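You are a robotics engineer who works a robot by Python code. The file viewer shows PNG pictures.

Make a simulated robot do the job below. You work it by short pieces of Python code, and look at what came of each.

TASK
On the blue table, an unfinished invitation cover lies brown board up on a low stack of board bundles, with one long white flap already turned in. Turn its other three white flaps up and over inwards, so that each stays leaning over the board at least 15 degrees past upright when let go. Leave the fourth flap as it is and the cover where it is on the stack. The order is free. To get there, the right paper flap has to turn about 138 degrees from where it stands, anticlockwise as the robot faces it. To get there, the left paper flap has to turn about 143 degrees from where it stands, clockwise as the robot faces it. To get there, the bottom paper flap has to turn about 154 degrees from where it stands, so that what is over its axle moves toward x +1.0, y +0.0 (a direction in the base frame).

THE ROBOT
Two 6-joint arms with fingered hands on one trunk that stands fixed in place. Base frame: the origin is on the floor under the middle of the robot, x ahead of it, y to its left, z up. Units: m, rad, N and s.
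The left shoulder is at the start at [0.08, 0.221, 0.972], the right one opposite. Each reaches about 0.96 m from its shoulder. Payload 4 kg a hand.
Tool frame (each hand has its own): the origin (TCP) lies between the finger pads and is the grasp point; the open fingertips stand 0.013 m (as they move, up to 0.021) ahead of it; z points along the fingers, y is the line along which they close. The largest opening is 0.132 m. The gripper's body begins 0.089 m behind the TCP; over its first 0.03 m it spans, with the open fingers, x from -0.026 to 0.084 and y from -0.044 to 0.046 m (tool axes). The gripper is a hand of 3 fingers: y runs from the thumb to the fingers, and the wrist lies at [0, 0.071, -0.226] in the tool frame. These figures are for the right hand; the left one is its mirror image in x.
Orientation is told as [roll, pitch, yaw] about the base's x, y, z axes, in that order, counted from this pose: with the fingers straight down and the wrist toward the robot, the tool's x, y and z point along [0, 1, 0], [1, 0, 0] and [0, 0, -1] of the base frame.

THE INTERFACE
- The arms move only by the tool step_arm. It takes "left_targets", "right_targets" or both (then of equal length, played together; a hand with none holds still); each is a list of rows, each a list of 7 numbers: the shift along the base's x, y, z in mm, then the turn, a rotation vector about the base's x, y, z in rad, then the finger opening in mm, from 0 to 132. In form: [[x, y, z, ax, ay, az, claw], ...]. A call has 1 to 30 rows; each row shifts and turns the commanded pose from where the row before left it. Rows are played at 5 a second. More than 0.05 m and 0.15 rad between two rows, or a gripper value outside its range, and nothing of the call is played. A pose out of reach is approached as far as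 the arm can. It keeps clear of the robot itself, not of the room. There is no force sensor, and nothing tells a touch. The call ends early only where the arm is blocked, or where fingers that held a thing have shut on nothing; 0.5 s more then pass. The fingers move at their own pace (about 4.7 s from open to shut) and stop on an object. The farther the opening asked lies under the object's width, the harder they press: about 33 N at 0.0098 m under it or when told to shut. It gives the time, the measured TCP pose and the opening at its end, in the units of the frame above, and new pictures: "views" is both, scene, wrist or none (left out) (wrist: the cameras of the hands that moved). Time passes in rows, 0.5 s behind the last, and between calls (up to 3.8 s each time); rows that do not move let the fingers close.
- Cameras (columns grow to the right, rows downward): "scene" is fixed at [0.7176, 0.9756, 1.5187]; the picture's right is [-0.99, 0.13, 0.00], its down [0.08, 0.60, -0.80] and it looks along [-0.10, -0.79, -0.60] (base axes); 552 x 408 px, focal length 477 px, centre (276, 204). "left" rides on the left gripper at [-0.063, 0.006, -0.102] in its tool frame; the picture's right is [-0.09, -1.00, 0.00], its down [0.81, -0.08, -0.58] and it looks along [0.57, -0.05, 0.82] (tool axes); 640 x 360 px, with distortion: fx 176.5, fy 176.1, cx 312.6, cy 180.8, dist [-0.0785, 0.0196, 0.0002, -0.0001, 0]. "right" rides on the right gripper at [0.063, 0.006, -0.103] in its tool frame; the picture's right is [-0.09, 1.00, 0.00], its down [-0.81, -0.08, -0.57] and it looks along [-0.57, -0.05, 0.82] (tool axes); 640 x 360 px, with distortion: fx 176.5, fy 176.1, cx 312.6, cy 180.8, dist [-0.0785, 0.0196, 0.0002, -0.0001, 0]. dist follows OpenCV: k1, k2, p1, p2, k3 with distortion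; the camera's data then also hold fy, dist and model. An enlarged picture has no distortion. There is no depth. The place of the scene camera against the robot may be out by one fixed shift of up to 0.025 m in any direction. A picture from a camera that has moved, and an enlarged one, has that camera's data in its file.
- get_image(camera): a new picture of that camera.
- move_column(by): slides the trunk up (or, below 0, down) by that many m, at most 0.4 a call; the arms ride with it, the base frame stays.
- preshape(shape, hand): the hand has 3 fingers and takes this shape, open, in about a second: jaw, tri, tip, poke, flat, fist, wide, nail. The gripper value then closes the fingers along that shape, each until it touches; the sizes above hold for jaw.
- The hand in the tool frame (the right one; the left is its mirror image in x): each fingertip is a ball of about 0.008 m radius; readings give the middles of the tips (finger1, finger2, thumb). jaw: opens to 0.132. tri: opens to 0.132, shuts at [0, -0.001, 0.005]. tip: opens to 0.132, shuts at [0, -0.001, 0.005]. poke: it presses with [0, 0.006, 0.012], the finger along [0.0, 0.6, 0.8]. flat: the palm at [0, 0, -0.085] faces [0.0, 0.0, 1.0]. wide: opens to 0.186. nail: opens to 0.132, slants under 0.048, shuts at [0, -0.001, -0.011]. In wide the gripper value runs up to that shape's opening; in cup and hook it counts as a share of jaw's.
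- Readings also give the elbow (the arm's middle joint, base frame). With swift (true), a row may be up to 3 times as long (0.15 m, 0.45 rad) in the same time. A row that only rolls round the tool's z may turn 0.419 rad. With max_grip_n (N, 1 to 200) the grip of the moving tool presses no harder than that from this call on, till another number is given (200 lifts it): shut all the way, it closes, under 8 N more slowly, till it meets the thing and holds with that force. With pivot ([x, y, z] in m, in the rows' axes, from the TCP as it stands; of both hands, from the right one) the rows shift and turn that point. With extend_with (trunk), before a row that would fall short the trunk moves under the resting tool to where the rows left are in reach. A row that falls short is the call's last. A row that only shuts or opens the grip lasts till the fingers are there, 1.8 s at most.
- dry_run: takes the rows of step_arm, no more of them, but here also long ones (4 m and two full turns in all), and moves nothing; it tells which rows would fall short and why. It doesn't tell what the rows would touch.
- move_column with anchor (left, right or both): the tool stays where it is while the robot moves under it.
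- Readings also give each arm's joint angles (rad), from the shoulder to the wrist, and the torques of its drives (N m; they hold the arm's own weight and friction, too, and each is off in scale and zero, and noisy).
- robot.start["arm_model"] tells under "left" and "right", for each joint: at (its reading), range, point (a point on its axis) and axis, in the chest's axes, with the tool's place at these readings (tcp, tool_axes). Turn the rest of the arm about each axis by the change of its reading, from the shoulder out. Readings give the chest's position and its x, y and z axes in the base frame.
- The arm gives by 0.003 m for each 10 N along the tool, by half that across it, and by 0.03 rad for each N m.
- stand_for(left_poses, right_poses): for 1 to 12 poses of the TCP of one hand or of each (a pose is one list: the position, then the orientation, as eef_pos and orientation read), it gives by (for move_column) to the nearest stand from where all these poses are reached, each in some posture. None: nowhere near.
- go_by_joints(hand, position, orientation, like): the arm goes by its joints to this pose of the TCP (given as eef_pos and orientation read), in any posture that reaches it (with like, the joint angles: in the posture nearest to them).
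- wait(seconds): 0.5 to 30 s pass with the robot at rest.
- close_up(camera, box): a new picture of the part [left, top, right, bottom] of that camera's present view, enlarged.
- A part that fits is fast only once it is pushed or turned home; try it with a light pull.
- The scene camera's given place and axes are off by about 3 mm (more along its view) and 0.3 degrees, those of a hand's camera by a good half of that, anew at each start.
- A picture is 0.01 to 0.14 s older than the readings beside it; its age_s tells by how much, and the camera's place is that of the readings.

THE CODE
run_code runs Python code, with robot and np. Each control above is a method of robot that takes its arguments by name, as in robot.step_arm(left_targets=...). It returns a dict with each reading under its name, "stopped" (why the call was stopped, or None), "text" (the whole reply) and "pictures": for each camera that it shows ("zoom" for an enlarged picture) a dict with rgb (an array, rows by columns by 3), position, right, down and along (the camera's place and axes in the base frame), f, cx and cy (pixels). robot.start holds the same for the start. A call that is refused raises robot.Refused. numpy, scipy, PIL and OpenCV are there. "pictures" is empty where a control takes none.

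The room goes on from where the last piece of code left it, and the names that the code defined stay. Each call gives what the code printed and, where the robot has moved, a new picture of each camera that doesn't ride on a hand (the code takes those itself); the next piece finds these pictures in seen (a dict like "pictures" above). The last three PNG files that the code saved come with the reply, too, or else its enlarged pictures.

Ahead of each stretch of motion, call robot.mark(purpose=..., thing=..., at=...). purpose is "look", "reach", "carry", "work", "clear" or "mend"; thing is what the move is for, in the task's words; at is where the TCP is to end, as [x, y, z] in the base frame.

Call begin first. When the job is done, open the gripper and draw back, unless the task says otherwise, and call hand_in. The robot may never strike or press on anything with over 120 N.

Request:
begin()

```text
The code runs in /workdir/runs/start0.
clock: 0.0
left_eef_pos: [0.7274, 0.2208, 0.3831]
left_orientation: [0.0, -0.498, 0.001]
left_finger_gap: 0.1314
left_shape: jaw
left_fingertips: [[-0.011, 0.0736, 0.0046], [0.0122, 0.0743, 0.0053], [0.0002, -0.0746, 0.0035]]
left_joint angles: [0.0, 0.688, 0.0, 0.735, 0.0, -1.618, 0.0]
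left_joint torques: [0.48, 20.18, -0.74, 9.61, 0.09, -0.02, -0.1]
left_elbow: [0.3452, 0.2224, 0.704]
right_eef_pos: [0.2545, -0.2255, 1.0293]
right_orientation: [0.0, 0.003, 0.0]
right_finger_gap: 0.1323
right_shape: jaw
right_fingertips: [[0.0123, 0.0734, 0.0044], [-0.0116, 0.0742, 0.0053], [-0.0002, -0.0745, 0.0043]]
right_joint angles: [0.019, 1.384, 0.0, 2.269, 0.012, 1.936, -0.01]
right_joint torques: [-0.94, 15.69, 0.58, -2.79, -0.06, -0.5, -0.13]
right_elbow: [0.4564, -0.2271, 0.9412]
trunk travel left (down, up): [-0.225, 0.615]
chest position: [0.0025, 0.0, 0.9723]
chest axes: [[1.0, -0.0002, -0.0033], [0.0002, 1.0, 0.0], [0.0033, 0.0, 1.0]]
at 0 s; pictures: scene
```

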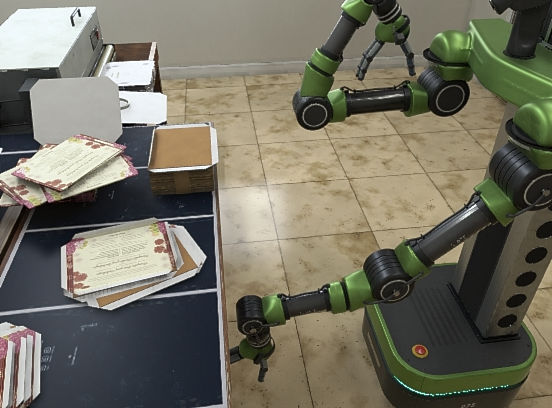

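```python
from PIL import Image
import json
print(robot.start.keys())
print(robot.start['arm_model'])
p=robot.start['pictures']['scene']
print({k:v for k,v in p.items() if k!='rgb'})
z=robot.close_up(camera='scene',box=[130,110,230,210])
print(z['text'])
Z1=z['pictures']['zoom']; print({k:v for k,v in Z1.items() if k!='rgb'}, Z1['rgb'].shape)
Image.fromarray(Z1['rgb']).save('z1.png')
for c in ['left','right']:
    r=robot.get_image(camera=c)
    Image.fromarray(r['pictures'][c]['rgb']).save(c+'.png')
    print({k:v for k,v in r['pictures'][c].items() if k!='rgb'})
```

```text
dict_keys(['stopped', 'text', 'clock', 'left_eef_pos', 'left_orientation', 'left_finger_gap', 'left_shape', 'left_fingertips', 'left_joint angles', 'left_joint torques', 'left_elbow', 'right_eef_pos', 'right_orientation', 'right_finger_gap', 'right_shape', 'right_fingertips', 'right_joint angles', 'right_joint torques', 'right_elbow', 'trunk travel left (down, up)', 'chest position', 'chest axes', 'pictures', 'arm_model'])
{'left': {'at': [0.0, 0.68731, 0.0, 0.73443, 0.00017, -1.61757, 0.00087], 'range': [[-1.8675, 1.8675], [-1.15192, 2.16421], [0.0, 0.0], [0.03491, 2.56563], [-2.86234, 2.86234], [-2.00713, 2.00713], [-3.00197, 3.00197]], 'point': [[0.0764, 0.2209, 0.104], [0.0767, 0.2209, 0.0004], [0.1484, 0.2209, -0.0863], [0.3449, 0.2209, -0.2645], [0.4477, 0.2209, -0.3179], [0.6778, 0.2209, -0.3517], [0.6644, 0.2209, -0.4204]], 'axis': [[-0.0033, 0.0, 1.0], [0.0001, -1.0, 0.0], [0.0, 0.0, 0.0], [0.0001, -1.0, 0.0], [-0.9894, 0.0, 0.1452], [0.0001, -1.0, 0.0002], [0.1913, 0.0002, 0.9815]], 'slides': [False, False, False, False, False, False, False], 'tcp': [0.7252, 0.2209, -0.5833], 'tool_axes': [[-0.0009, 1.0, 0.0], [0.8748, 0.0008, 0.4844], [0.4844, 0.0004, -0.8748]]}, 'right': {'at': [0.0185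, 1.38317, 0.0, 2.26893, 0.01257, 1.93522, -0.0096], 'range': [[-1.8675, 1.8675], [-1.15192, 2.16421], [0.0, 0.0], [0.03491, 2.56563], [-2.86234, 2.86234], [-2.00713, 2.00713], [-3.00197, 3.00197]], 'point': [[0.0764, -0.2208, 0.104], [0.0767, -0.2208, 0.0004], [0.1873, -0.2228, -0.0202], [0.4523, -0.2277, -0.031], [0.4315, -0.2274, 0.083], [0.3172, -0.2252, 0.2855], [0.2725, -0.2252, 0.2316]], 'axis': [[0.0033, 0.0, -1.0], [-0.0185, -0.9998, 0.0], [0.0, 0.0, 0.0], [-0.0185, -0.9998, 0.0], [-0.4916, 0.0091, 0.8708], [-0.0075, -1.0, 0.0062], [-0.6385, 0.0, -0.7697]], 'slides': [False, False, False, False, False, False, False], 'tcp': [0.2478, -0.2252, 0.0595], 'tool_axes': [[0.0001, 1.0, 0.0], [1.0, -0.0001, 0.0056], [0.0056, 0.0, -1.0]]}}
{'position': array([0.7176, 0.9756, 1.5187]), 'right': array([-0.9915,  0.1305,  0.    ]), 'down': array([ 0.0788,  0.5988, -0.797 ]), 'along': array([-0.104 , -0.7902, -0.604 ]), 'f': 476.8, 'cx': 276.0, 'cy': 204.0, 'age_s': 0.032}
4.08 times; it has an f, cx and cy of its own
{'position': array([0.7176, 0.9756, 1.5187]), 'right': array([-0.9915,  0.1305,  0.    ]), 'down': array([ 0.0788,  0.5988, -0.797 ]), 'along': array([-0.104 , -0.7902, -0.604 ]), 'f': 1945.4, 'cx': 667.7, 'cy': 383.5, 'age_s': 0.032} (408, 552, 3)
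{'position': array([0.6844, 0.1586, 0.4766]), 'right': array([-0.8741, -0.0927, -0.4769]), 'down': array([-0.3418,  0.8147,  0.4683]), 'along': array([ 0.3451,  0.5724, -0.7438]), 'f': 176.5, 'cx': 312.6, 'cy': 180.8, 'fy': 176.1, 'dist': array([-0.0785,  0.0196,  0.0002, -0.0001,  0.    ]), 'model': 'radial', 'age_s': 0.044}
{'position': array([ 0.262 , -0.1629,  1.1322]), 'right': array([ 0.9957, -0.0933, -0.0026]), 'down': array([-0.0748, -0.8149,  0.5748]), 'along': array([-0.0557, -0.5721, -0.8183]), 'f': 176.5, 'cx': 312.6, 'cy': 180.8, 'fy': 176.1, 'dist': array([-0.0785,  0.0196,  0.0002, -0.0001,  0.    ]), 'model': 'radial', 'age_s': 0.048}
at 0 s; pictures: z1.png, left.png, right.png
```

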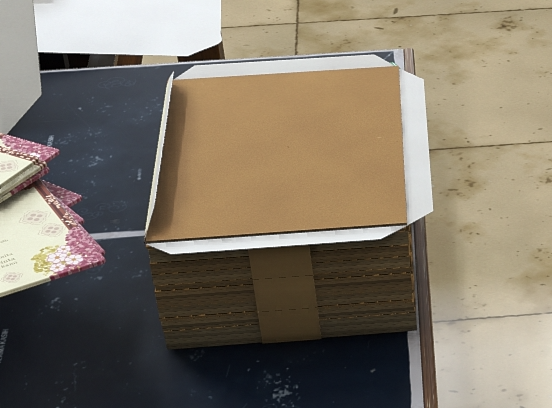

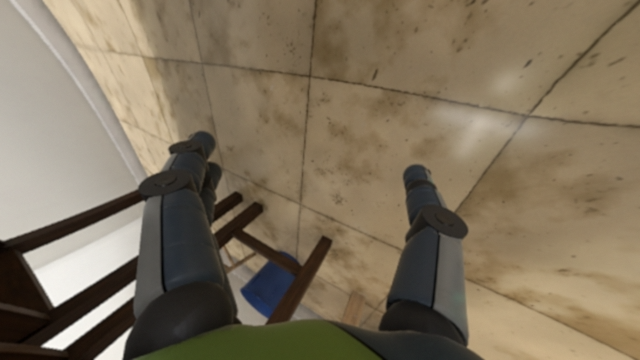

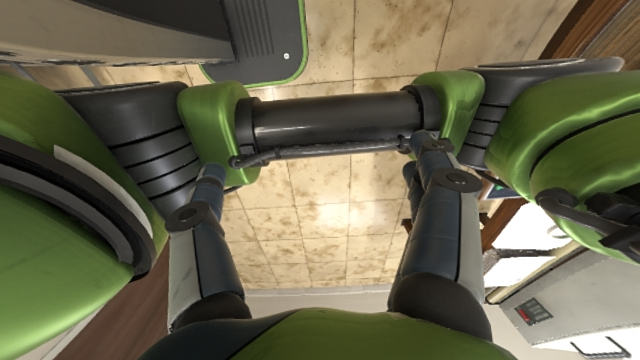

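```python
def zoom(box,name,cam='scene',up=2):
    z=robot.close_up(camera=cam,box=box)
    Z=z['pictures']['zoom']
    im=Image.fromarray(Z['rgb'])
    im.resize((im.width*up,im.height*up),Image.BICUBIC).save(name+'.png')
    print(name,z['text'],Z['f'],Z['cx'],Z['cy'],Z['rgb'].shape)
    return Z
Z2=zoom([138,112,230,180],'z2')
Z3=zoom([138,140,230,208],'z3')
S0=robot.get_image(camera='scene')['pictures']['scene']
Image.fromarray(S0['rgb']).resize((552*3,408*3),Image.BICUBIC).save('s0.png')
```

```text
z2 6.00 times; it has an f, cx and cy of its own 2860.8 828.0 552.0 (408, 552, 3)
z3 6.00 times; it has an f, cx and cy of its own 2860.8 828.0 384.0 (408, 552, 3)
at 0 s; pictures: z2.png, z3.png, s0.png
```

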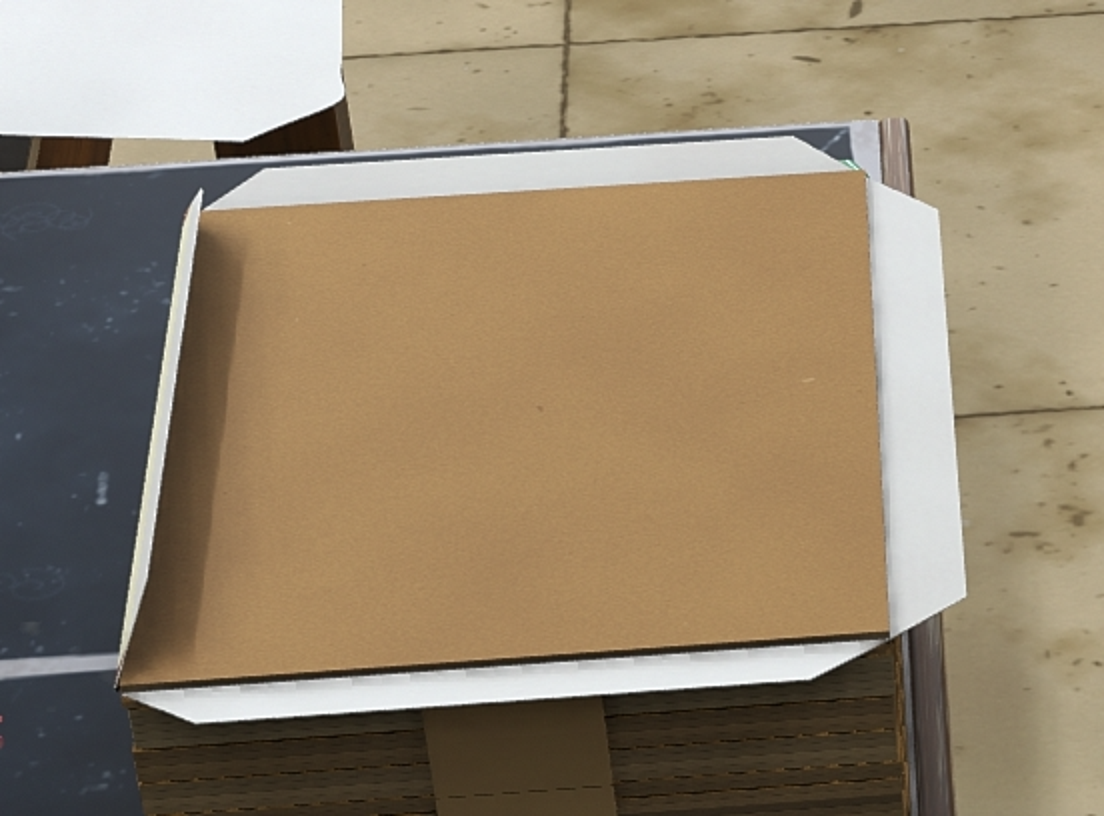

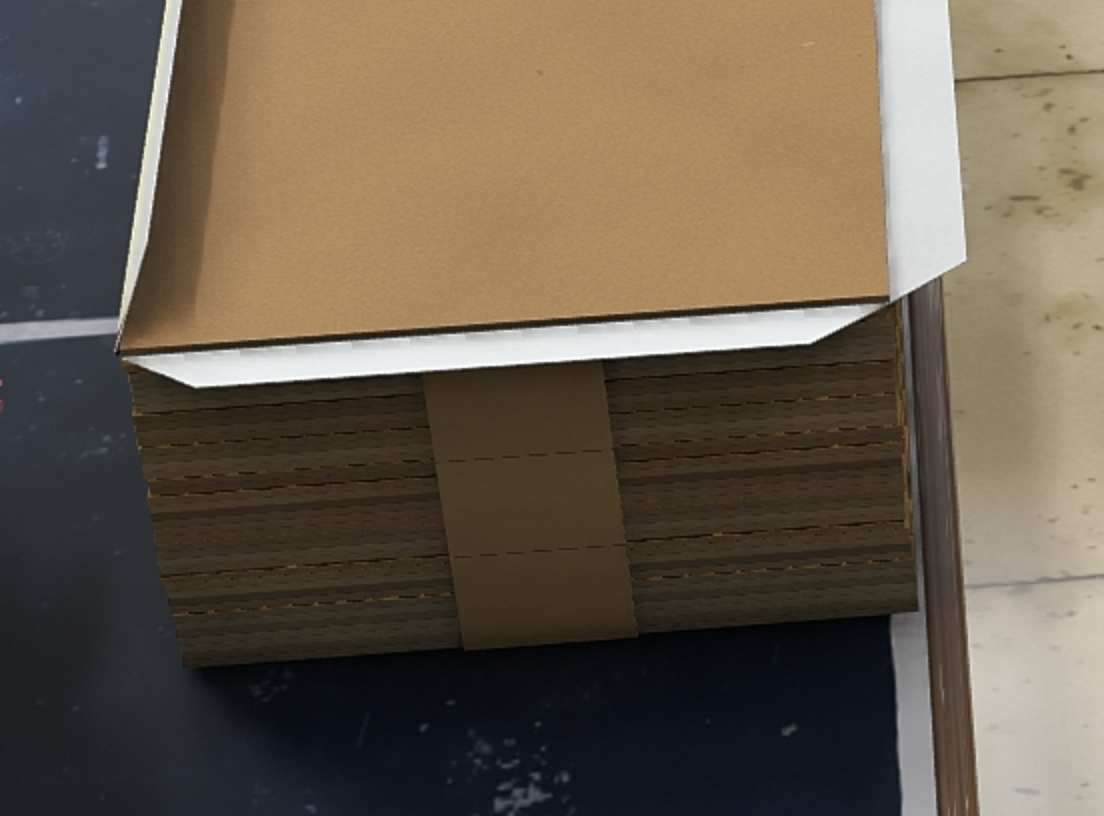

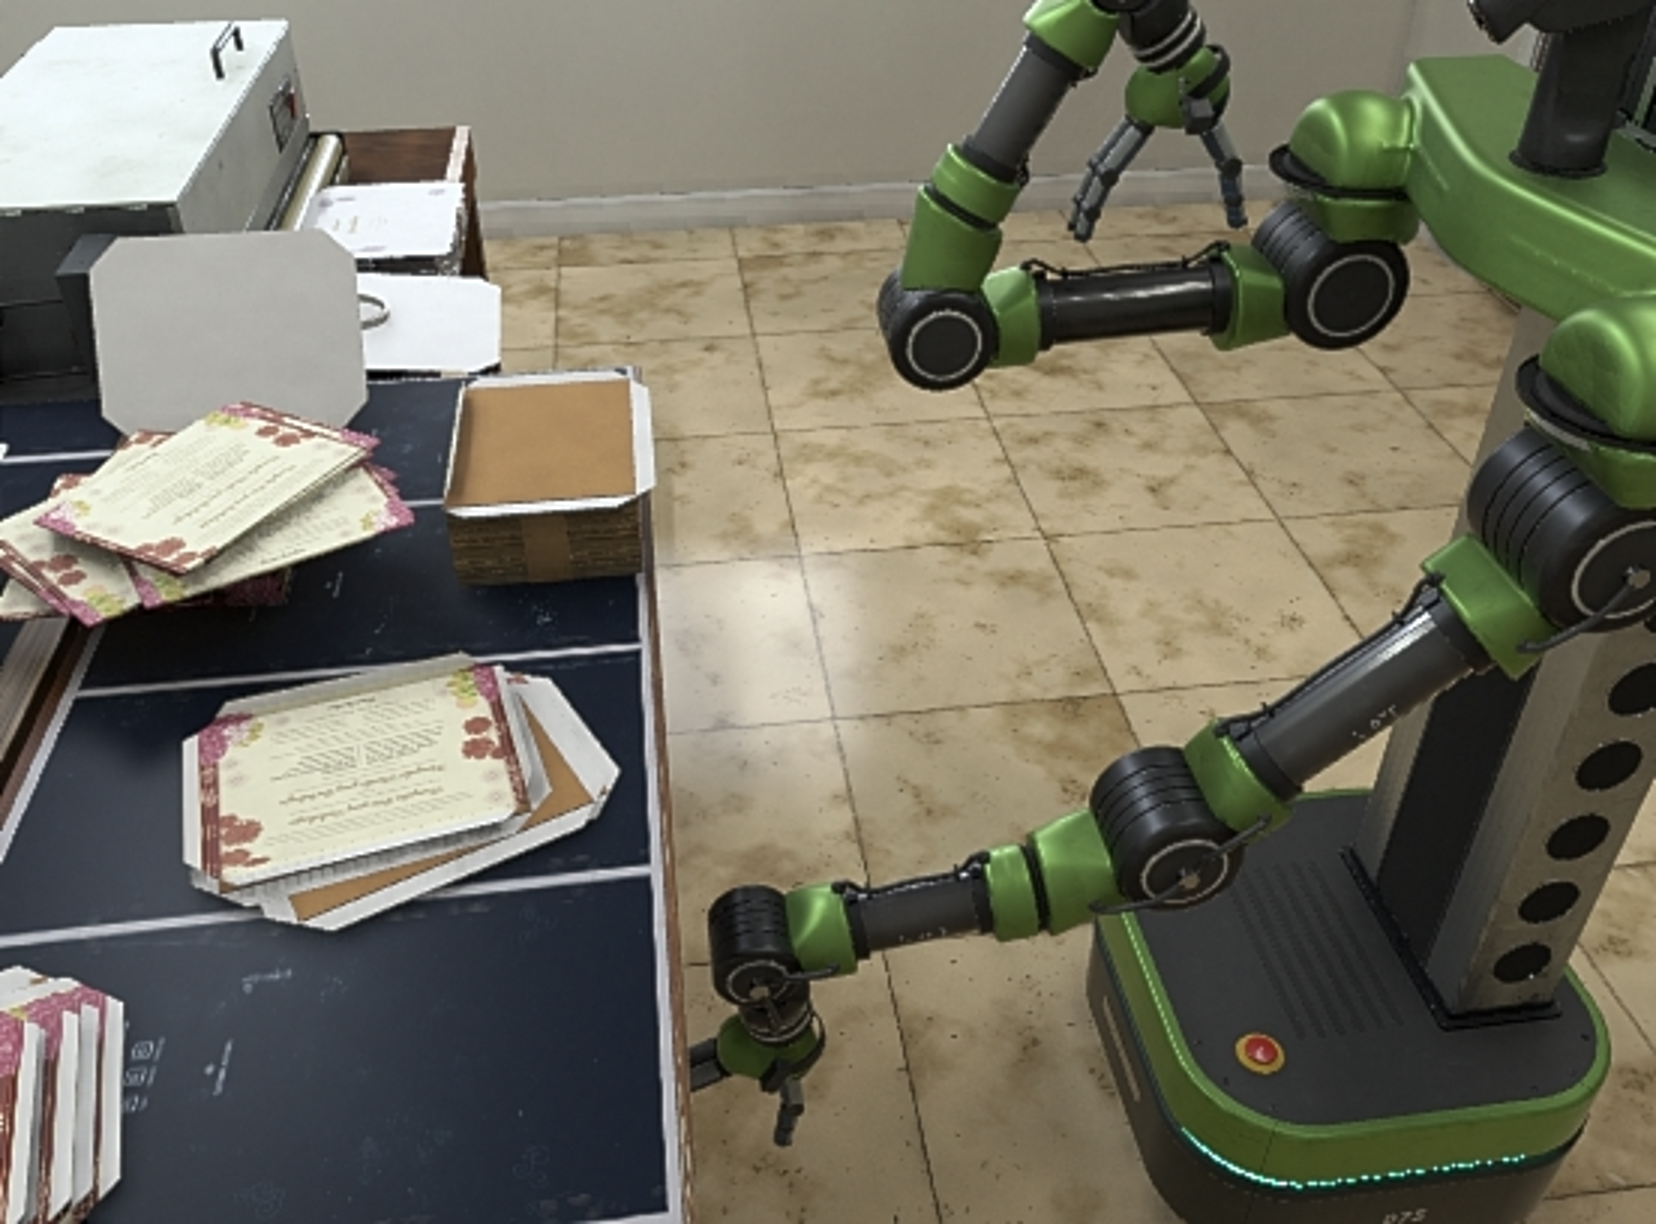

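```python
import cv2
from scipy.spatial.transform import Rotation as Rot
def ray(P,u,v):
    if 'dist' in P and P['dist'] is not None:
        K=np.array([[P['f'],0,P['cx']],[0,P['fy'],P['cy']],[0,0,1]])
        x,y=cv2.undistortPointsIter(np.array([[[u,v]]],float),K,np.array(P['dist']),None,None,(3,100,1e-9))[0,0]
    else:
        x=(u-P['cx'])/P['f']; y=(v-P['cy'])/P.get('fy',P['f'])
    d=P['along']+x*P['right']+y*P['down']
    return np.array(P['position']),d/np.linalg.norm(d)
def onz(P,u,v,z):
    o,d=ray(P,u,v); return o+d*(z-o[2])/d[2]
def proj(P,X):
    X=np.atleast_2d(X)-P['position']
    c=np.stack([X@P['right'],X@P['down'],X@P['along']],1)
    if 'dist' in P and P['dist'] is not None:
        K=np.array([[P['f'],0,P['cx']],[0,P['fy'],P['cy']],[0,0,1]])
        return cv2.projectPoints(c,np.zeros(3),np.zeros(3),K,np.array(P['dist']))[0][:,0]
    return np.stack([P['cx']+P['f']*c[:,0]/c[:,2],P['cy']+P.get('fy',P['f'])*c[:,1]/c[:,2]],1)
cs={'FR':(198,211),'NR':(866,171),'NL':(889,632),'FL':(119,686)}
for z in [0.75,0.8,0.85,0.9]:
    pts={k:onz(Z2,u/2,v/2,z) for k,(u,v) in cs.items()}
    print(z,{k:np.round(v,4) for k,v in pts.items()})
    print('  ',np.linalg.norm(pts['FR']-pts['NR']),np.linalg.norm(pts['FL']-pts['NL']),np.linalg.norm(pts['NR']-pts['NL']),np.linalg.norm(pts['FR']-pts['FL']))
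R1=zoom([440,0,640,150],'r1','right')
R2=zoom([440,150,640,360],'r2','right')
L1=zoom([0,0,320,360],'l1','left')
```

```text
0.75 {'FR': array([ 0.9362, -0.494 ,  0.75  ]), 'NR': array([ 0.7501, -0.4934,  0.75  ]), 'NL': array([ 0.7496, -0.2484,  0.75  ]), 'FL': array([ 0.9382, -0.2484,  0.75  ])}
   0.18603975062758363 0.18854235229839372 0.244904809732398 0.24565101398194242
0.8 {'FR': array([ 0.9219, -0.3984,  0.8   ]), 'NR': array([ 0.748 , -0.3978,  0.8   ]), 'NL': array([ 0.7475, -0.1688,  0.8   ]), 'FL': array([ 0.9238, -0.1687,  0.8   ])}
   0.1739388171927206 0.17627863743574287 0.22897500553489555 0.22967267301785088
0.85 {'FR': array([ 0.9077, -0.3028,  0.85  ]), 'NR': array([ 0.7459, -0.3023,  0.85  ]), 'NL': array([ 0.7454, -0.0892,  0.85  ]), 'FL': array([ 0.9095, -0.0891,  0.85  ])}
   0.16183788375785768 0.16401492257309205 0.21304520133739333 0.21369433205375932
0.9 {'FR': array([ 0.8935, -0.2072,  0.9   ]), 'NR': array([ 0.7438, -0.2067,  0.9   ]), 'NL': array([ 0.7434, -0.0096,  0.9   ]), 'FL': array([ 0.8951, -0.0095,  0.9   ])}
   0.14973695032299464 0.1517512077104412 0.19711539713989154 0.19771599108966767
r1 2.17 times; it has an f, cx and cy of its own 383.2 -189.1 427.3 (358, 640, 3)
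r2 1.57 times; it has an f, cx and cy of its own 277.1 -48.2 52.6 (358, 640, 3)
l1 0.92 times; it has an f, cx and cy of its own 161.6 432.6 180.0 (358, 640, 3)
at 0 s; pictures: r1.png, r2.png, l1.png
```

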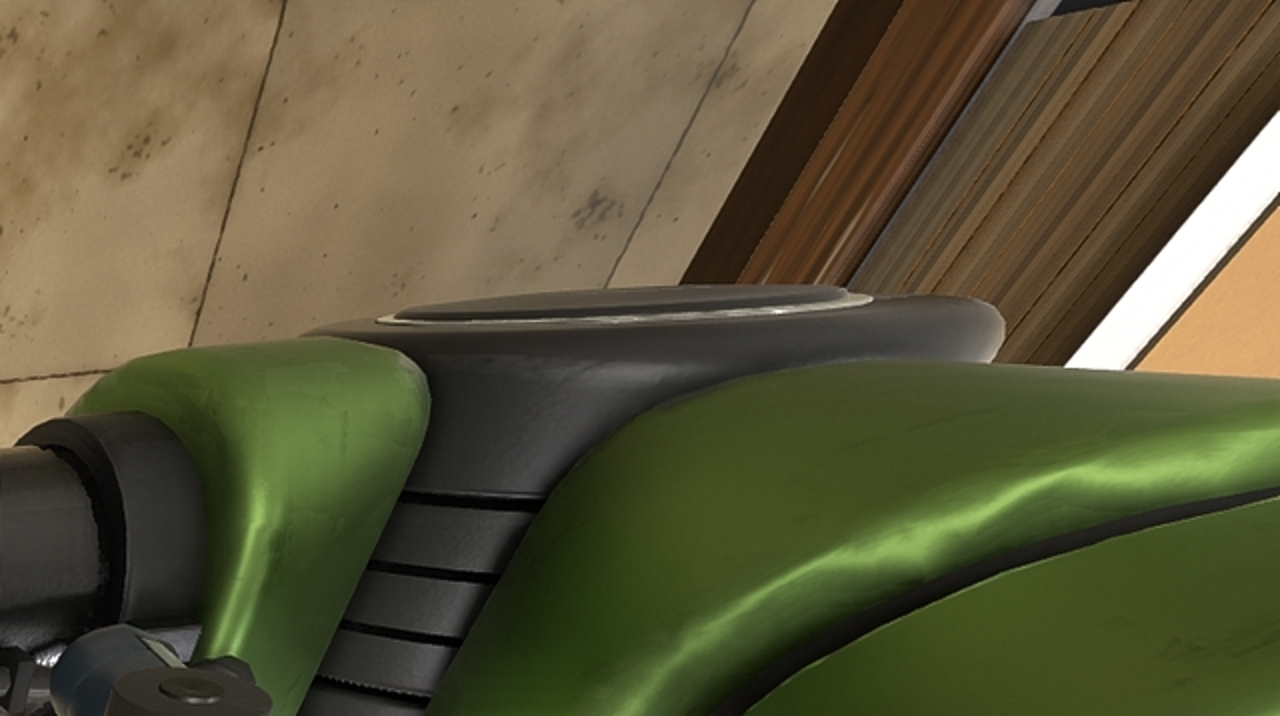

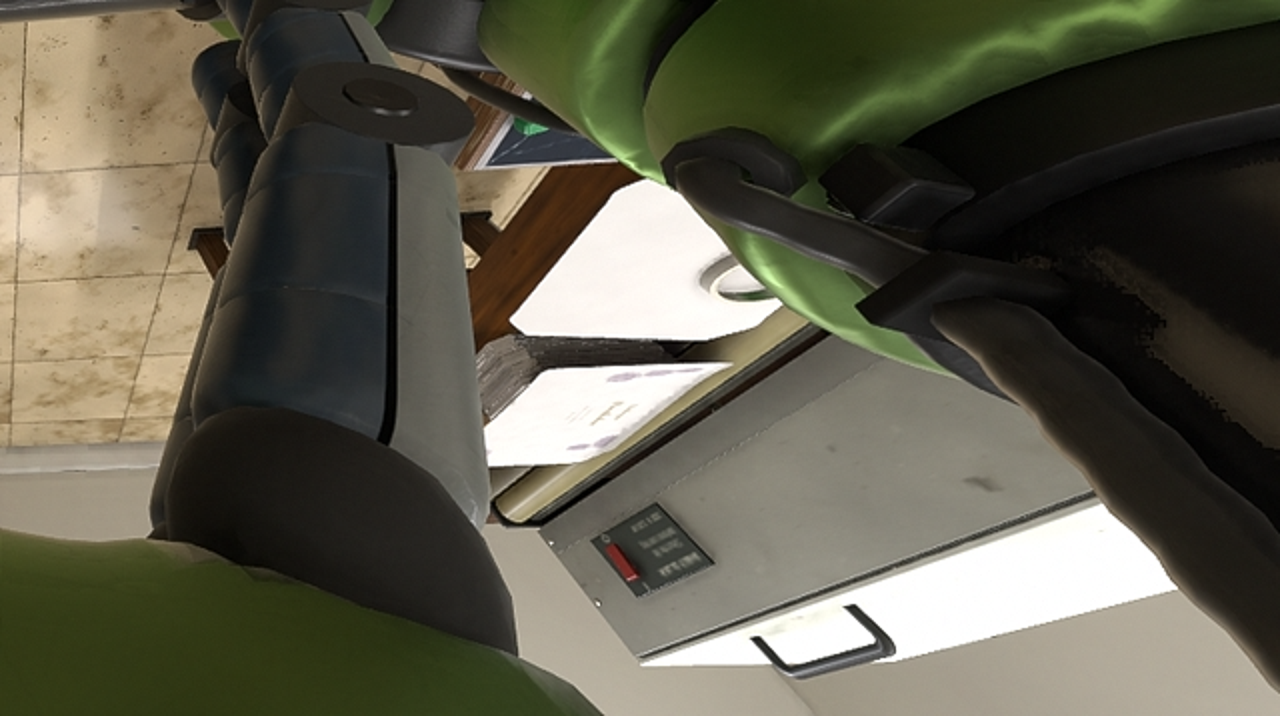

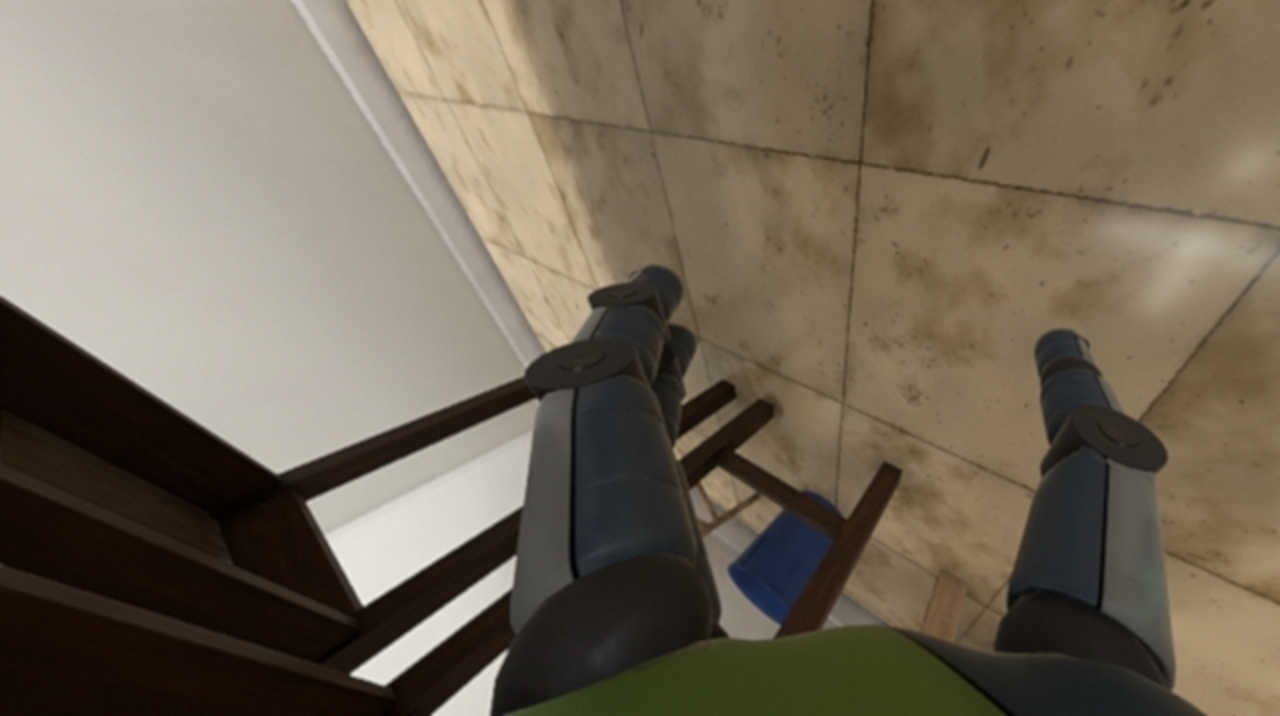

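```python
def tri(rays):
    A=np.zeros((3,3));b=np.zeros(3)
    for o,d in rays:
        M=np.eye(3)-np.outer(d,d);A+=M;b+=M@o
    X=np.linalg.solve(A,b)
    return X,[np.linalg.norm(np.cross(X-o,d)) for o,d in rays]
print('stack bottom NL',tri([ray(R1,1030/2,21/2),ray(Z3,918/2,611/2)]))
for uv in [(1280,205),(1138,369)]:
    o,d=ray(R1,uv[0]/2,uv[1]/2)
    for x in [0.73,0.747,0.76]:
        print(uv,o+d*(x-o[0])/d[0])
def Rof(o):
    R0=np.array([[0,1,0],[1,0,0],[0,0,-1]],float).T
    return Rot.from_euler('xyz',o).as_matrix()@R0
st=robot.start
from PIL import ImageDraw
def overlay(P,pts,name,up=2,rad=4,lines=None):
    im=Image.fromarray(P['rgb']); im=im.resize((im.width*up,im.height*up),Image.BICUBIC)
    d=ImageDraw.Draw(im)
    if len(pts):
      for u,v in proj(P,np.array(pts)):
        d.ellipse([u*up-rad,v*up-rad,u*up+rad,v*up+rad],outline=(255,0,0))
    for L in (lines or []):
        d.line([tuple(q*up) for q in proj(P,np.array(L))],fill=(0,255,0))
    im.save(name+'.png')
def tips(r,h):
    return np.array(r[h+'_eef_pos'])+np.array(r[h+'_fingertips'])@Rof(r[h+'_orientation']).T
ZR=zoom([340,25,432,93],'zr'); overlay(ZR,tips(st,'right'),'zr')
ZL=zoom([210,325,302,393],'zl'); overlay(ZL,tips(st,'left'),'zl')
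print(proj(ZR,tips(st,'right'))*2,proj(ZL,tips(st,'left'))*2)
R3=zoom([570,0,640,70],'r3','right')
```

```text
stack bottom NL (array([ 0.7491507 , -0.12304078,  0.74670649]), [np.float64(0.004626057177171173), np.float64(0.004626057177171251)])
(1280, 205) [ 0.73       -0.18092225  0.84838811]
(1280, 205) [ 0.747      -0.18157691  0.8380787 ]
(1280, 205) [ 0.76       -0.18207753  0.83019504]
(1138, 369) [ 0.73       -0.22024476  0.84884062]
(1138, 369) [ 0.747      -0.22232779  0.83854765]
(1138, 369) [ 0.76       -0.2239207   0.83067655]
zr 6.00 times; it has an f, cx and cy of its own 2860.8 -384.0 1074.0 (408, 552, 3)
zl 6.00 times; it has an f, cx and cy of its own 2860.8 396.0 -726.0 (408, 552, 3)
[[267.11182923 586.67164987]
 [234.44086966 550.29782799]
 [883.94962774 530.60923603]] [[ -4.29358725 484.11547347]
 [ -6.27685573 577.6496908 ]
 [596.18435313 641.4809103 ]]
r3 4.68 times; it has an f, cx and cy of its own 826.2 -1079.9 883.2 (358, 640, 3)
at 0 s; pictures: zr.png, zl.png, r3.png
```

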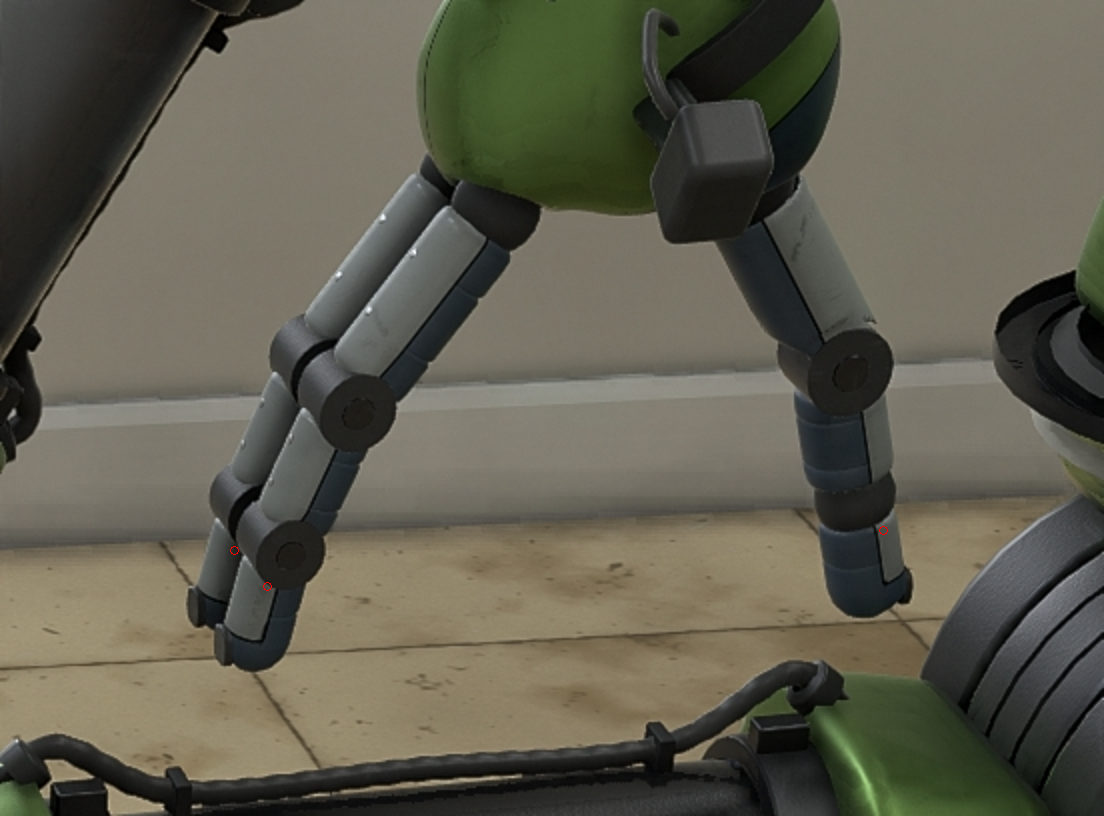

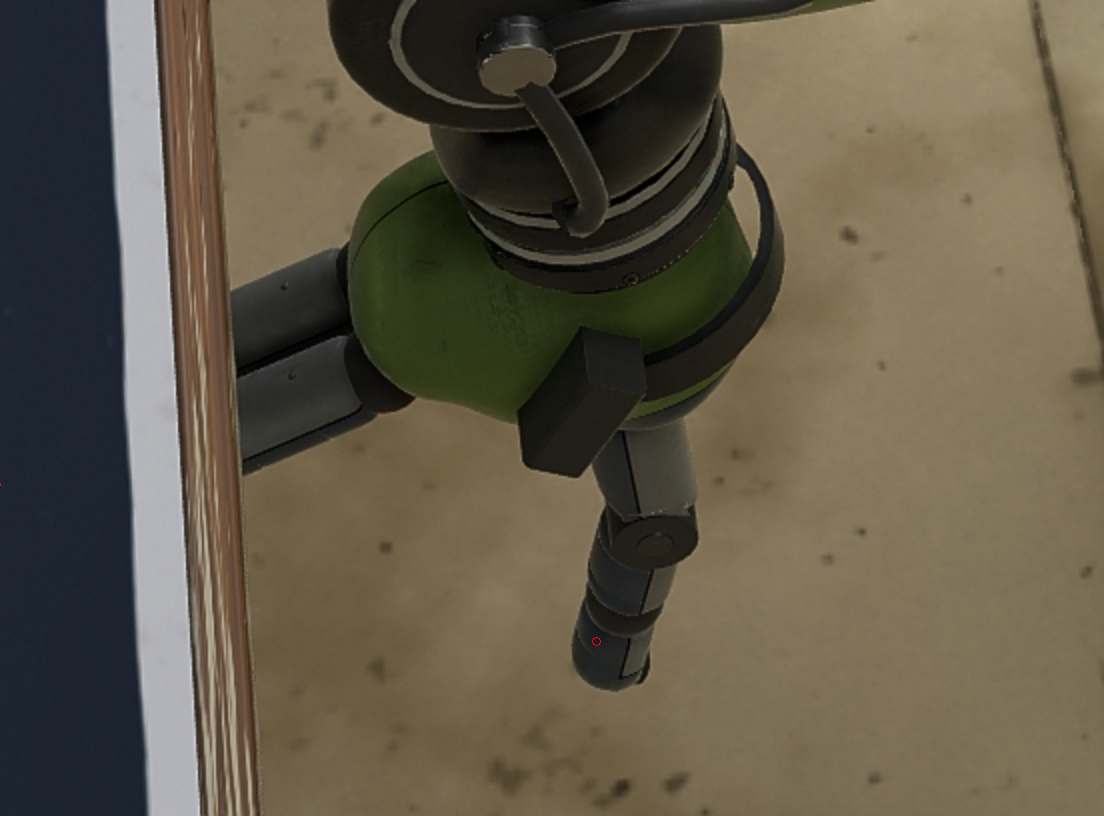

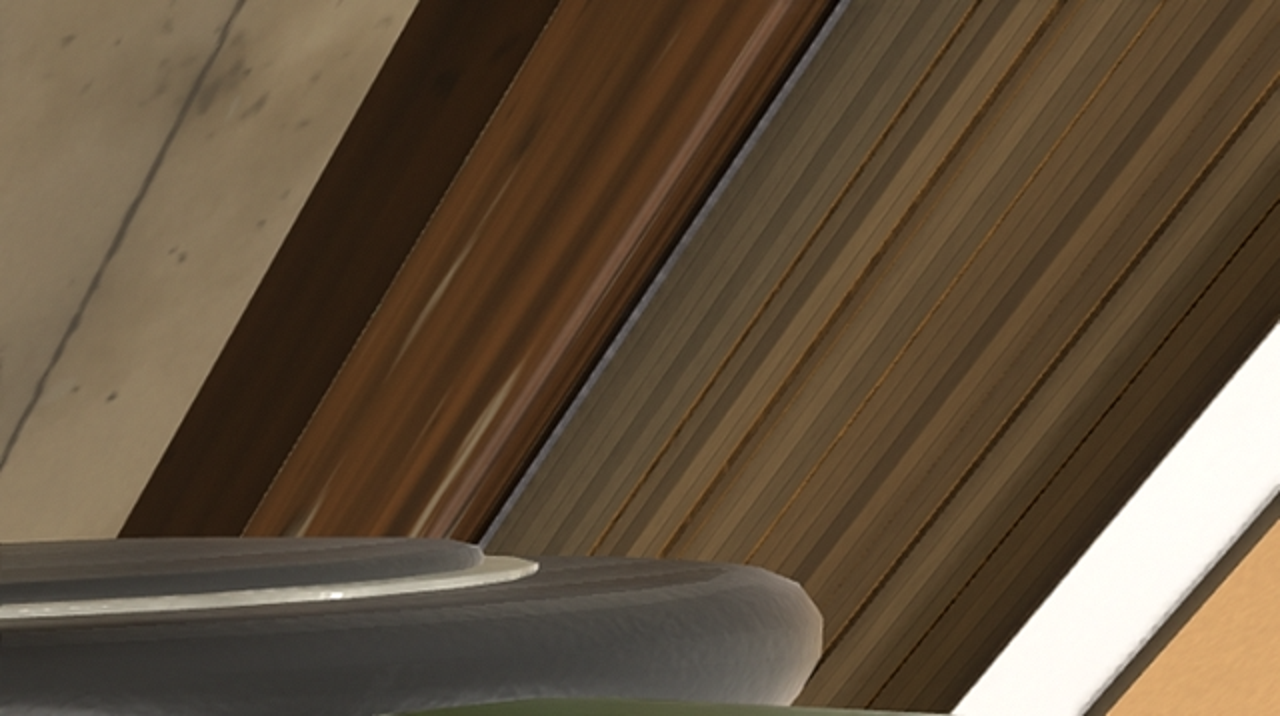

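```python
from scipy.optimize import least_squares
def adj(P,t,w):
    Q=dict(P);R=Rot.from_rotvec(w).as_matrix()
    Q['position']=np.array(P['position'])+t
    for k in ['right','down','along']: Q[k]=R@P[k]
    return Q
tr=tips(st,'right');tl=tips(st,'left')
def corners(b):
    cx,cy,z,lx,ly,a=b
    R=Rot.from_rotvec([0,0,a]).as_matrix()
    return {k:np.array([cx,cy,z])+R@np.array([sx*lx/2,sy*ly/2,0]) for k,(sx,sy) in dict(FR=(1,-1),NR=(-1,-1),NL=(-1,1),FL=(1,1)).items()}
def linedist(P,uv,A,B):
    o,d=ray(P,*uv);n=np.cross(A-o,B-o);n/=np.linalg.norm(n);return d@n
def res(x):
    t,w,b,zt,w2=x[:3],x[3:6],x[6:12],x[12],x[13:16]
    r=[t/0.012,w/0.004,w2/0.0025]
    r.append((proj(adj(ZR,t,w),tr)*2-np.array([[260,637],[228,598],[863,580]])).ravel()/7)
    r.append((proj(adj(ZL,t,w),tl[2])*2-np.array([[610,655]])).ravel()/7)
    C=corners(b)
    for k in cs: r.append((proj(adj(Z2,t,w),C[k])[0]*2-cs[k])/3)
    B=C['NL'].copy();B[2]=zt
    r.append((proj(adj(Z3,t,w),B)[0]*2-[918,611])/8)
    R1a=adj(R1,np.zeros(3),w2)
    r.append((proj(R1a,B)[0]*2-[1030,21])/8)
    r.append([linedist(R1a,(u/2,v/2),C['NL'],C['NR'])/0.002 for u,v in [(1280,205),(1138,369)]])
    return np.concatenate(r)
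s=least_squares(res,np.r_[np.zeros(6),0.83,-0.21,0.84,0.165,0.215,0,0.75,0,0,0],x_scale=0.01)
print(np.round(s.x,4),s.cost); print(np.round(np.sqrt(np.diag(np.linalg.inv(s.jac.T@s.jac))),4))
tS,wS=s.x[:3],s.x[3:6]; b0=s.x[6:12]; zt=s.x[12]
print(corners(b0))
Sa=adj(S0,tS,wS)
for n,uv,z in [('edge far',(640,368),zt),('edge near',(697,1220),zt),('pile corner',(412,520),zt+0.06),('pile2',(620,770),zt+0.01),('pile2b',(465,655),zt+0.03),('card',(365,410),zt+0.02)]:
    print(n,onz(Sa,uv[0]/3,uv[1]/3,z))
AM=st['arm_model']; CH=np.array(st['chest position']); CA=np.array(st['chest axes']).T
def fk(h,q,full=False,dz=0):
    m=AM[h];R=np.eye(3);p=np.zeros(3);pts=[]
    for i in range(7):
        a=np.array(m['axis'][i]);c=np.array(m['point'][i]);pts.append(R@c+p)
        if np.linalg.norm(a)<0.5: continue
        Ri=Rot.from_rotvec(a/np.linalg.norm(a)*(q[i]-m['at'][i])).as_matrix()
        p=p+R@(c-Ri@c);R=R@Ri
    T=CH+[0,0,dz]+CA@(R@np.array(m['tcp'])+p);Rt=CA@R@np.array(m['tool_axes']).T
    if full: return T,Rt,[CH+[0,0,dz]+CA@x for x in pts]
    return T,Rt
for h in ['left','right']:
    T,Rt=fk(h,st[h+'_joint angles']);print(h,T,st[h+'_eef_pos'],Rot.from_matrix(Rt@Rof(st[h+'_orientation']).T).as_rotvec())
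```

```text
[ 3.300e-03  7.800e-03  1.180e-02 -2.500e-03 -7.000e-04 -1.600e-03
  8.332e-01 -2.373e-01  8.379e-01  1.697e-01  2.233e-01 -4.400e-03
  7.517e-01 -2.000e-04 -4.000e-04 -2.000e-04] 2.885798549580082
[0.0045 0.0041 0.0041 0.0035 0.0023 0.0029 0.0014 0.0024 0.0015 0.0009
 0.0023 0.0041 0.002  0.0024 0.0021 0.0024]
{'FR': array([ 0.91759118, -0.34932577,  0.83787394]), 'NR': array([ 0.74791449, -0.34857664,  0.83787394]), 'NL': array([ 0.74890045, -0.12525841,  0.83787394]), 'FL': array([ 0.91857714, -0.12600754,  0.83787394])}
edge far [ 0.74041583 -0.53921615  0.75167283]
edge near [0.73744406 0.52840662 0.75167283]
pile corner [ 0.95360084 -0.15043521  0.81167283]
pile2 [0.7744785  0.15372057 0.76167283]
pile2b [0.89923651 0.01775764 0.78167283]
card [ 1.03836734 -0.44181907  0.77167283]
left [0.72630594 0.22071367 0.38724931] [0.7274, 0.2208, 0.3831] [-1.50905529e-05 -5.22989823e-03 -1.18170232e-03]
right [ 0.25057157 -0.22520187  1.03105536] [0.2545, -0.2255, 1.0293] [ 0.00050875 -0.00698521 -0.00098645]
at 0 s; pictures: none, as the robot has not moved
```

```python
TH=np.array([0,-0.0746,0.004])
def mkR(h,tilt,yaw,roll):
    s=1 if h=='right' else -1
    R0=Rof([0,0,0])
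    return Rot.from_euler('z',s*yaw,degrees=True).as_matrix()@Rot.from_euler('y',-tilt,degrees=True).as_matrix()@R0@Rot.from_euler('z',s*roll,degrees=True).as_matrix()
IDX=[0,1,3,4,5,6]
def ik(h,T,R,q0,dz=0):
    rg=np.array(AM[h]['range'])[IDX]
    def f(x):
        q=np.zeros(7);q[IDX]=x;t,r=fk(h,q,dz=dz)
        return np.r_[t-T,0.3*Rot.from_matrix(r@R.T).as_rotvec()]
    s=least_squares(f,np.clip(np.array(q0)[IDX],rg[:,0]+1e-4,rg[:,1]-1e-4),bounds=(rg[:,0],rg[:,1]))
    q=np.zeros(7);q[IDX]=s.x;return q,np.linalg.norm(s.fun)
np.set_printoptions(precision=4,suppress=True,linewidth=160)
U=np.array([0,-0.24,0.97])
for h,q0,cands,ps in [('right',[0.2,1.4,0,0.8,2.5,1.6,2],[(55,35,35),(55,30,45),(55,20,45),(50,40,35)],[(0.833,-0.362,0.81),(0.833,-0.34,0.848),(0.735,-0.25,0.81),(0.758,-0.25,0.848),(0.80,-0.33,0.92)]),
                ('left',[-0.3,1.4,0,0.8,0,-1.6,0],[(60,35,35),(55,35,45),(55,40,45)],[(0.825,-0.112,0.81),(0.825,-0.135,0.848),(0.80,-0.09,0.91)])]:
    for c in cands:
        R=mkR(h,*c);print(h,c,'u',R@U,'y',R[:,1])
        for p in ps:
            best=[]
            for sg in ([(1,1),(1,-1),(-1,1),(-1,-1)] if h=='right' else [(1,1)]):
                qq=np.array(q0,float);qq[4]*=sg[0];qq[6]*=sg[1]
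                best.append(ik(h,np.array(p)-R@TH,R,qq))
            q,e=min(best,key=lambda a:a[1]);print('   ',p,np.round(q,2),round(e,4))
```

```text
right (55, 35, 35) u [ 0.4796  0.5038 -0.7174] y [ 0.7139 -0.2004  0.671 ]
    (0.833, -0.362, 0.81) [ 0.37  1.56  0.    0.21 -2.62  1.81  2.72] 0.0303
    (0.833, -0.34, 0.848) [ 0.35  1.61  0.    0.21 -2.61  1.85  2.77] 0.0275
    (0.735, -0.25, 0.81) [ 0.27  1.53  0.    0.31 -2.6   2.01  2.82] 0.0703
    (0.758, -0.25, 0.848) [ 0.26  1.59  0.    0.3  -2.59  2.01  2.86] 0.049
    (0.8, -0.33, 0.92) [ 0.35  1.71  0.    0.21 -2.59  1.97  2.82] 0.0115
right (55, 30, 45) u [ 0.519   0.4956 -0.6954] y [ 0.7048 -0.4096  0.5792]
    (0.833, -0.362, 0.81) [ 0.4   1.54  0.    0.21 -2.51  1.8   2.93] 0.0271
    (0.833, -0.34, 0.848) [ 0.37  1.59  0.    0.21 -2.5   1.84  2.98] 0.0233
    (0.735, -0.25, 0.81) [ 0.29  1.03  0.    1.18 -2.34  2.01 -2.94] 0.0642
    (0.758, -0.25, 0.848) [ 0.29  1.7   0.    0.03 -2.51  1.89  2.99] 0.0529
    (0.8, -0.33, 0.92) [ 0.38  1.74  0.    0.12 -2.49  1.92  3.  ] 0.0071
right (55, 20, 45) u [ 0.5971  0.3979 -0.6954] y [ 0.623  -0.5257  0.5792]
    (0.833, -0.362, 0.81) [ 0.4   1.63  0.    0.03 -2.51  1.67  3.  ] 0.007
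    (0.833, -0.34, 0.848) [ 0.36  1.41  0.    0.6  -2.47  1.92 -3.  ] 0.0141
    (0.735, -0.25, 0.81) [ 0.28  0.94  0.    1.39 -2.35  2.01 -2.73] 0.0522
    (0.758, -0.25, 0.848) [ 0.27  1.09  0.    1.21 -2.36  2.01 -2.74] 0.0486
    (0.8, -0.33, 0.92) [ 0.37  1.56  0.    0.52 -2.44  2.01 -2.99] 0.0098
right (50, 40, 35) u [ 0.3839  0.5019 -0.7741] y [ 0.772  -0.1009  0.6275]
    (0.833, -0.362, 0.81) [ 0.35  1.56  0.    0.21 -2.7   1.86  2.68] 0.0486
    (0.833, -0.34, 0.848) [ 0.32  1.61  0.    0.21 -2.68  1.89  2.73] 0.0465
    (0.735, -0.25, 0.81) [ 0.24  1.67  0.    0.03 -2.7   1.95  2.72] 0.0483
    (0.758, -0.25, 0.848) [ 0.23  1.72  0.    0.03 -2.69  1.94  2.76] 0.0267
    (0.8, -0.33, 0.92) [ 0.33  1.73  0.    0.19 -2.66  2.01  2.77] 0.031
left (60, 35, 35) u [ 0.5286 -0.5382 -0.6553] y [0.6645 0.2349 0.7094]
    (0.825, -0.112, 0.81) [-0.27  1.35  0.    0.62  0.51 -1.67  0.19] 0.0
    (0.825, -0.135, 0.848) [-0.3   1.49  0.    0.43  0.49 -1.62  0.19] 0.0
    (0.8, -0.09, 0.91) [-0.24  1.42  0.    0.78  0.54 -1.88  0.29] 0.0
left (55, 35, 45) u [ 0.4738 -0.5389 -0.6954] y [0.7378 0.3466 0.5792]
    (0.825, -0.112, 0.81) [-0.24  1.54  0.    0.21  0.59 -1.54  0.23] 0.0011
    (0.825, -0.135, 0.848) [-0.28  1.59  0.    0.21  0.58 -1.55  0.28] 0.009
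    (0.8, -0.09, 0.91) [-0.22  1.5   0.    0.6   0.62 -1.84  0.41] 0.0
left (55, 40, 45) u [ 0.425  -0.5782 -0.6954] y [0.7652 0.281  0.5792]
    (0.825, -0.112, 0.81) [-0.24  1.54  0.    0.21  0.61 -1.57  0.15] 0.0115
    (0.825, -0.135, 0.848) [-0.27  1.59  0.    0.21  0.6  -1.58  0.2 ] 0.0191
    (0.8, -0.09, 0.91) [-0.21  1.64  0.    0.3   0.62 -1.76  0.24] 0.0
at 0 s; pictures: none, as the robot has not moved
```

```python
import itertools,time
def marg(h,q):
    rg=np.array(AM[h]['range']);m=np.minimum(q-rg[:,0],rg[:,1]-q);m[2]=9;m[3]=min(m[3],(q[3]-0.3)*0.7);return m.min()
t0=time.time()
for dz in [0,0.12]:
  for name,ps,chk in [('rightflap',[(0.828,-0.364,0.81),(0.828,-0.34,0.848),(0.80,-0.33,0.90)],lambda u:np.degrees(np.arctan2(u[1],-u[2]))),
                    ('bottom',[(0.733,-0.25,0.81),(0.758,-0.25,0.848),(0.74,-0.25,0.88)],lambda u:np.degrees(np.arctan2(u[0],-u[2])))]:
    out=[]
    for c in itertools.product([55,62,70],[10,25,40,55],[0,15,30,45]):
        R=mkR('right',*c);u=R@U
        if chk(u)<36: continue
        ms=[];q=[0.3,1.4,0,0.8,-2.6,1.7,2.6];qs=[]
        for p in ps:
            q,e=ik('right',np.array(p)-R@TH,R,q,dz);ms.append(marg('right',q)-10*e);qs.append(q)
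        out.append((min(ms),c,chk(u),np.degrees(np.arcsin(-u[2])),qs[1]))
    out.sort(key=lambda a:-a[0]);print(dz,name)
    for o in out[:6]: print('  %.2f'%o[0],o[1],'%.0f %.0f'%o[2:4],np.round(o[4],2))
print(time.time()-t0)
```

```text
0 rightflap
  -0.01 (70, 55, 0) 51 34 [ 0.37  1.41  0.    0.6  -2.61  1.84  2.  ]
  -0.07 (62, 55, 0) 42 42 [ 0.33  1.54  0.    0.38 -2.76  1.8   1.96]
  -0.09 (70, 40, 0) 44 34 [ 0.35  1.24  0.    0.99 -2.67  1.9   2.33]
  -0.10 (70, 40, 15) 47 33 [ 0.38  1.35  0.    0.71 -2.55  1.9   2.46]
  -0.10 (62, 40, 15) 39 41 [ 0.34  1.51  0.    0.43 -2.69  1.86  2.42]
  -0.13 (70, 25, 30) 41 32 [ 0.39  1.25  0.    0.91 -2.44  1.91  2.95]
0 bottom
  -0.51 (70, 25, 0) 53 34 [ 0.19  0.92  0.    1.62 -2.78  2.01  2.76]
  -0.52 (70, 25, 15) 53 33 [ 0.24  0.95  0.    1.53 -2.58  2.01  2.99]
  -0.53 (70, 40, 0) 49 34 [ 0.24  0.99  0.    1.48 -2.63  2.01  2.52]
  -0.55 (70, 10, 0) 56 34 [ 0.15  0.89  0.    1.7  -2.86  2.01  2.98]
  -0.56 (70, 55, 0) 40 34 [ 0.28  1.09  0.    1.25 -2.54  2.01  2.25]
  -0.57 (70, 40, 30) 47 32 [ 0.31  1.08  0.    1.19 -2.32  2.01  2.92]
0.12 rightflap
  0.09 (70, 55, 0) 51 34 [ 0.37  1.21  0.    0.67 -2.63  1.72  1.93]
  0.08 (70, 40, 0) 44 34 [ 0.35  1.04  0.    1.03 -2.69  1.76  2.25]
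  0.07 (70, 25, 15) 37 33 [ 0.35  1.    0.    1.09 -2.63  1.78  2.7 ]
  0.06 (70, 40, 15) 47 33 [ 0.38  1.16  0.    0.76 -2.58  1.77  2.38]
  0.04 (70, 25, 30) 41 32 [ 0.39  1.06  0.    0.92 -2.47  1.78  2.84]
  0.03 (62, 55, 0) 42 42 [ 0.33  1.29  0.    0.57 -2.77  1.73  1.94]
0.12 bottom
  -0.07 (70, 25, 0) 53 34 [ 0.19  0.73  0.    1.67 -2.82  1.94  2.7 ]
  -0.10 (70, 25, 15) 53 33 [ 0.24  0.76  0.    1.58 -2.64  1.96  2.9 ]
  -0.11 (70, 40, 0) 49 34 [ 0.24  0.79  0.    1.54 -2.69  1.96  2.45]
  -0.17 (70, 55, 0) 40 34 [ 0.28  0.88  0.    1.35 -2.6   1.98  2.19]
  -0.20 (70, 40, 15) 47 33 [ 0.28  0.85  0.    1.39 -2.54  2.    2.64]
  -0.22 (70, 40, 45) 48 29 [ 0.35  0.94  0.    1.11 -2.24  2.    2.99]
8.560006141662598
at 0 s; pictures: none, as the robot has not moved
```

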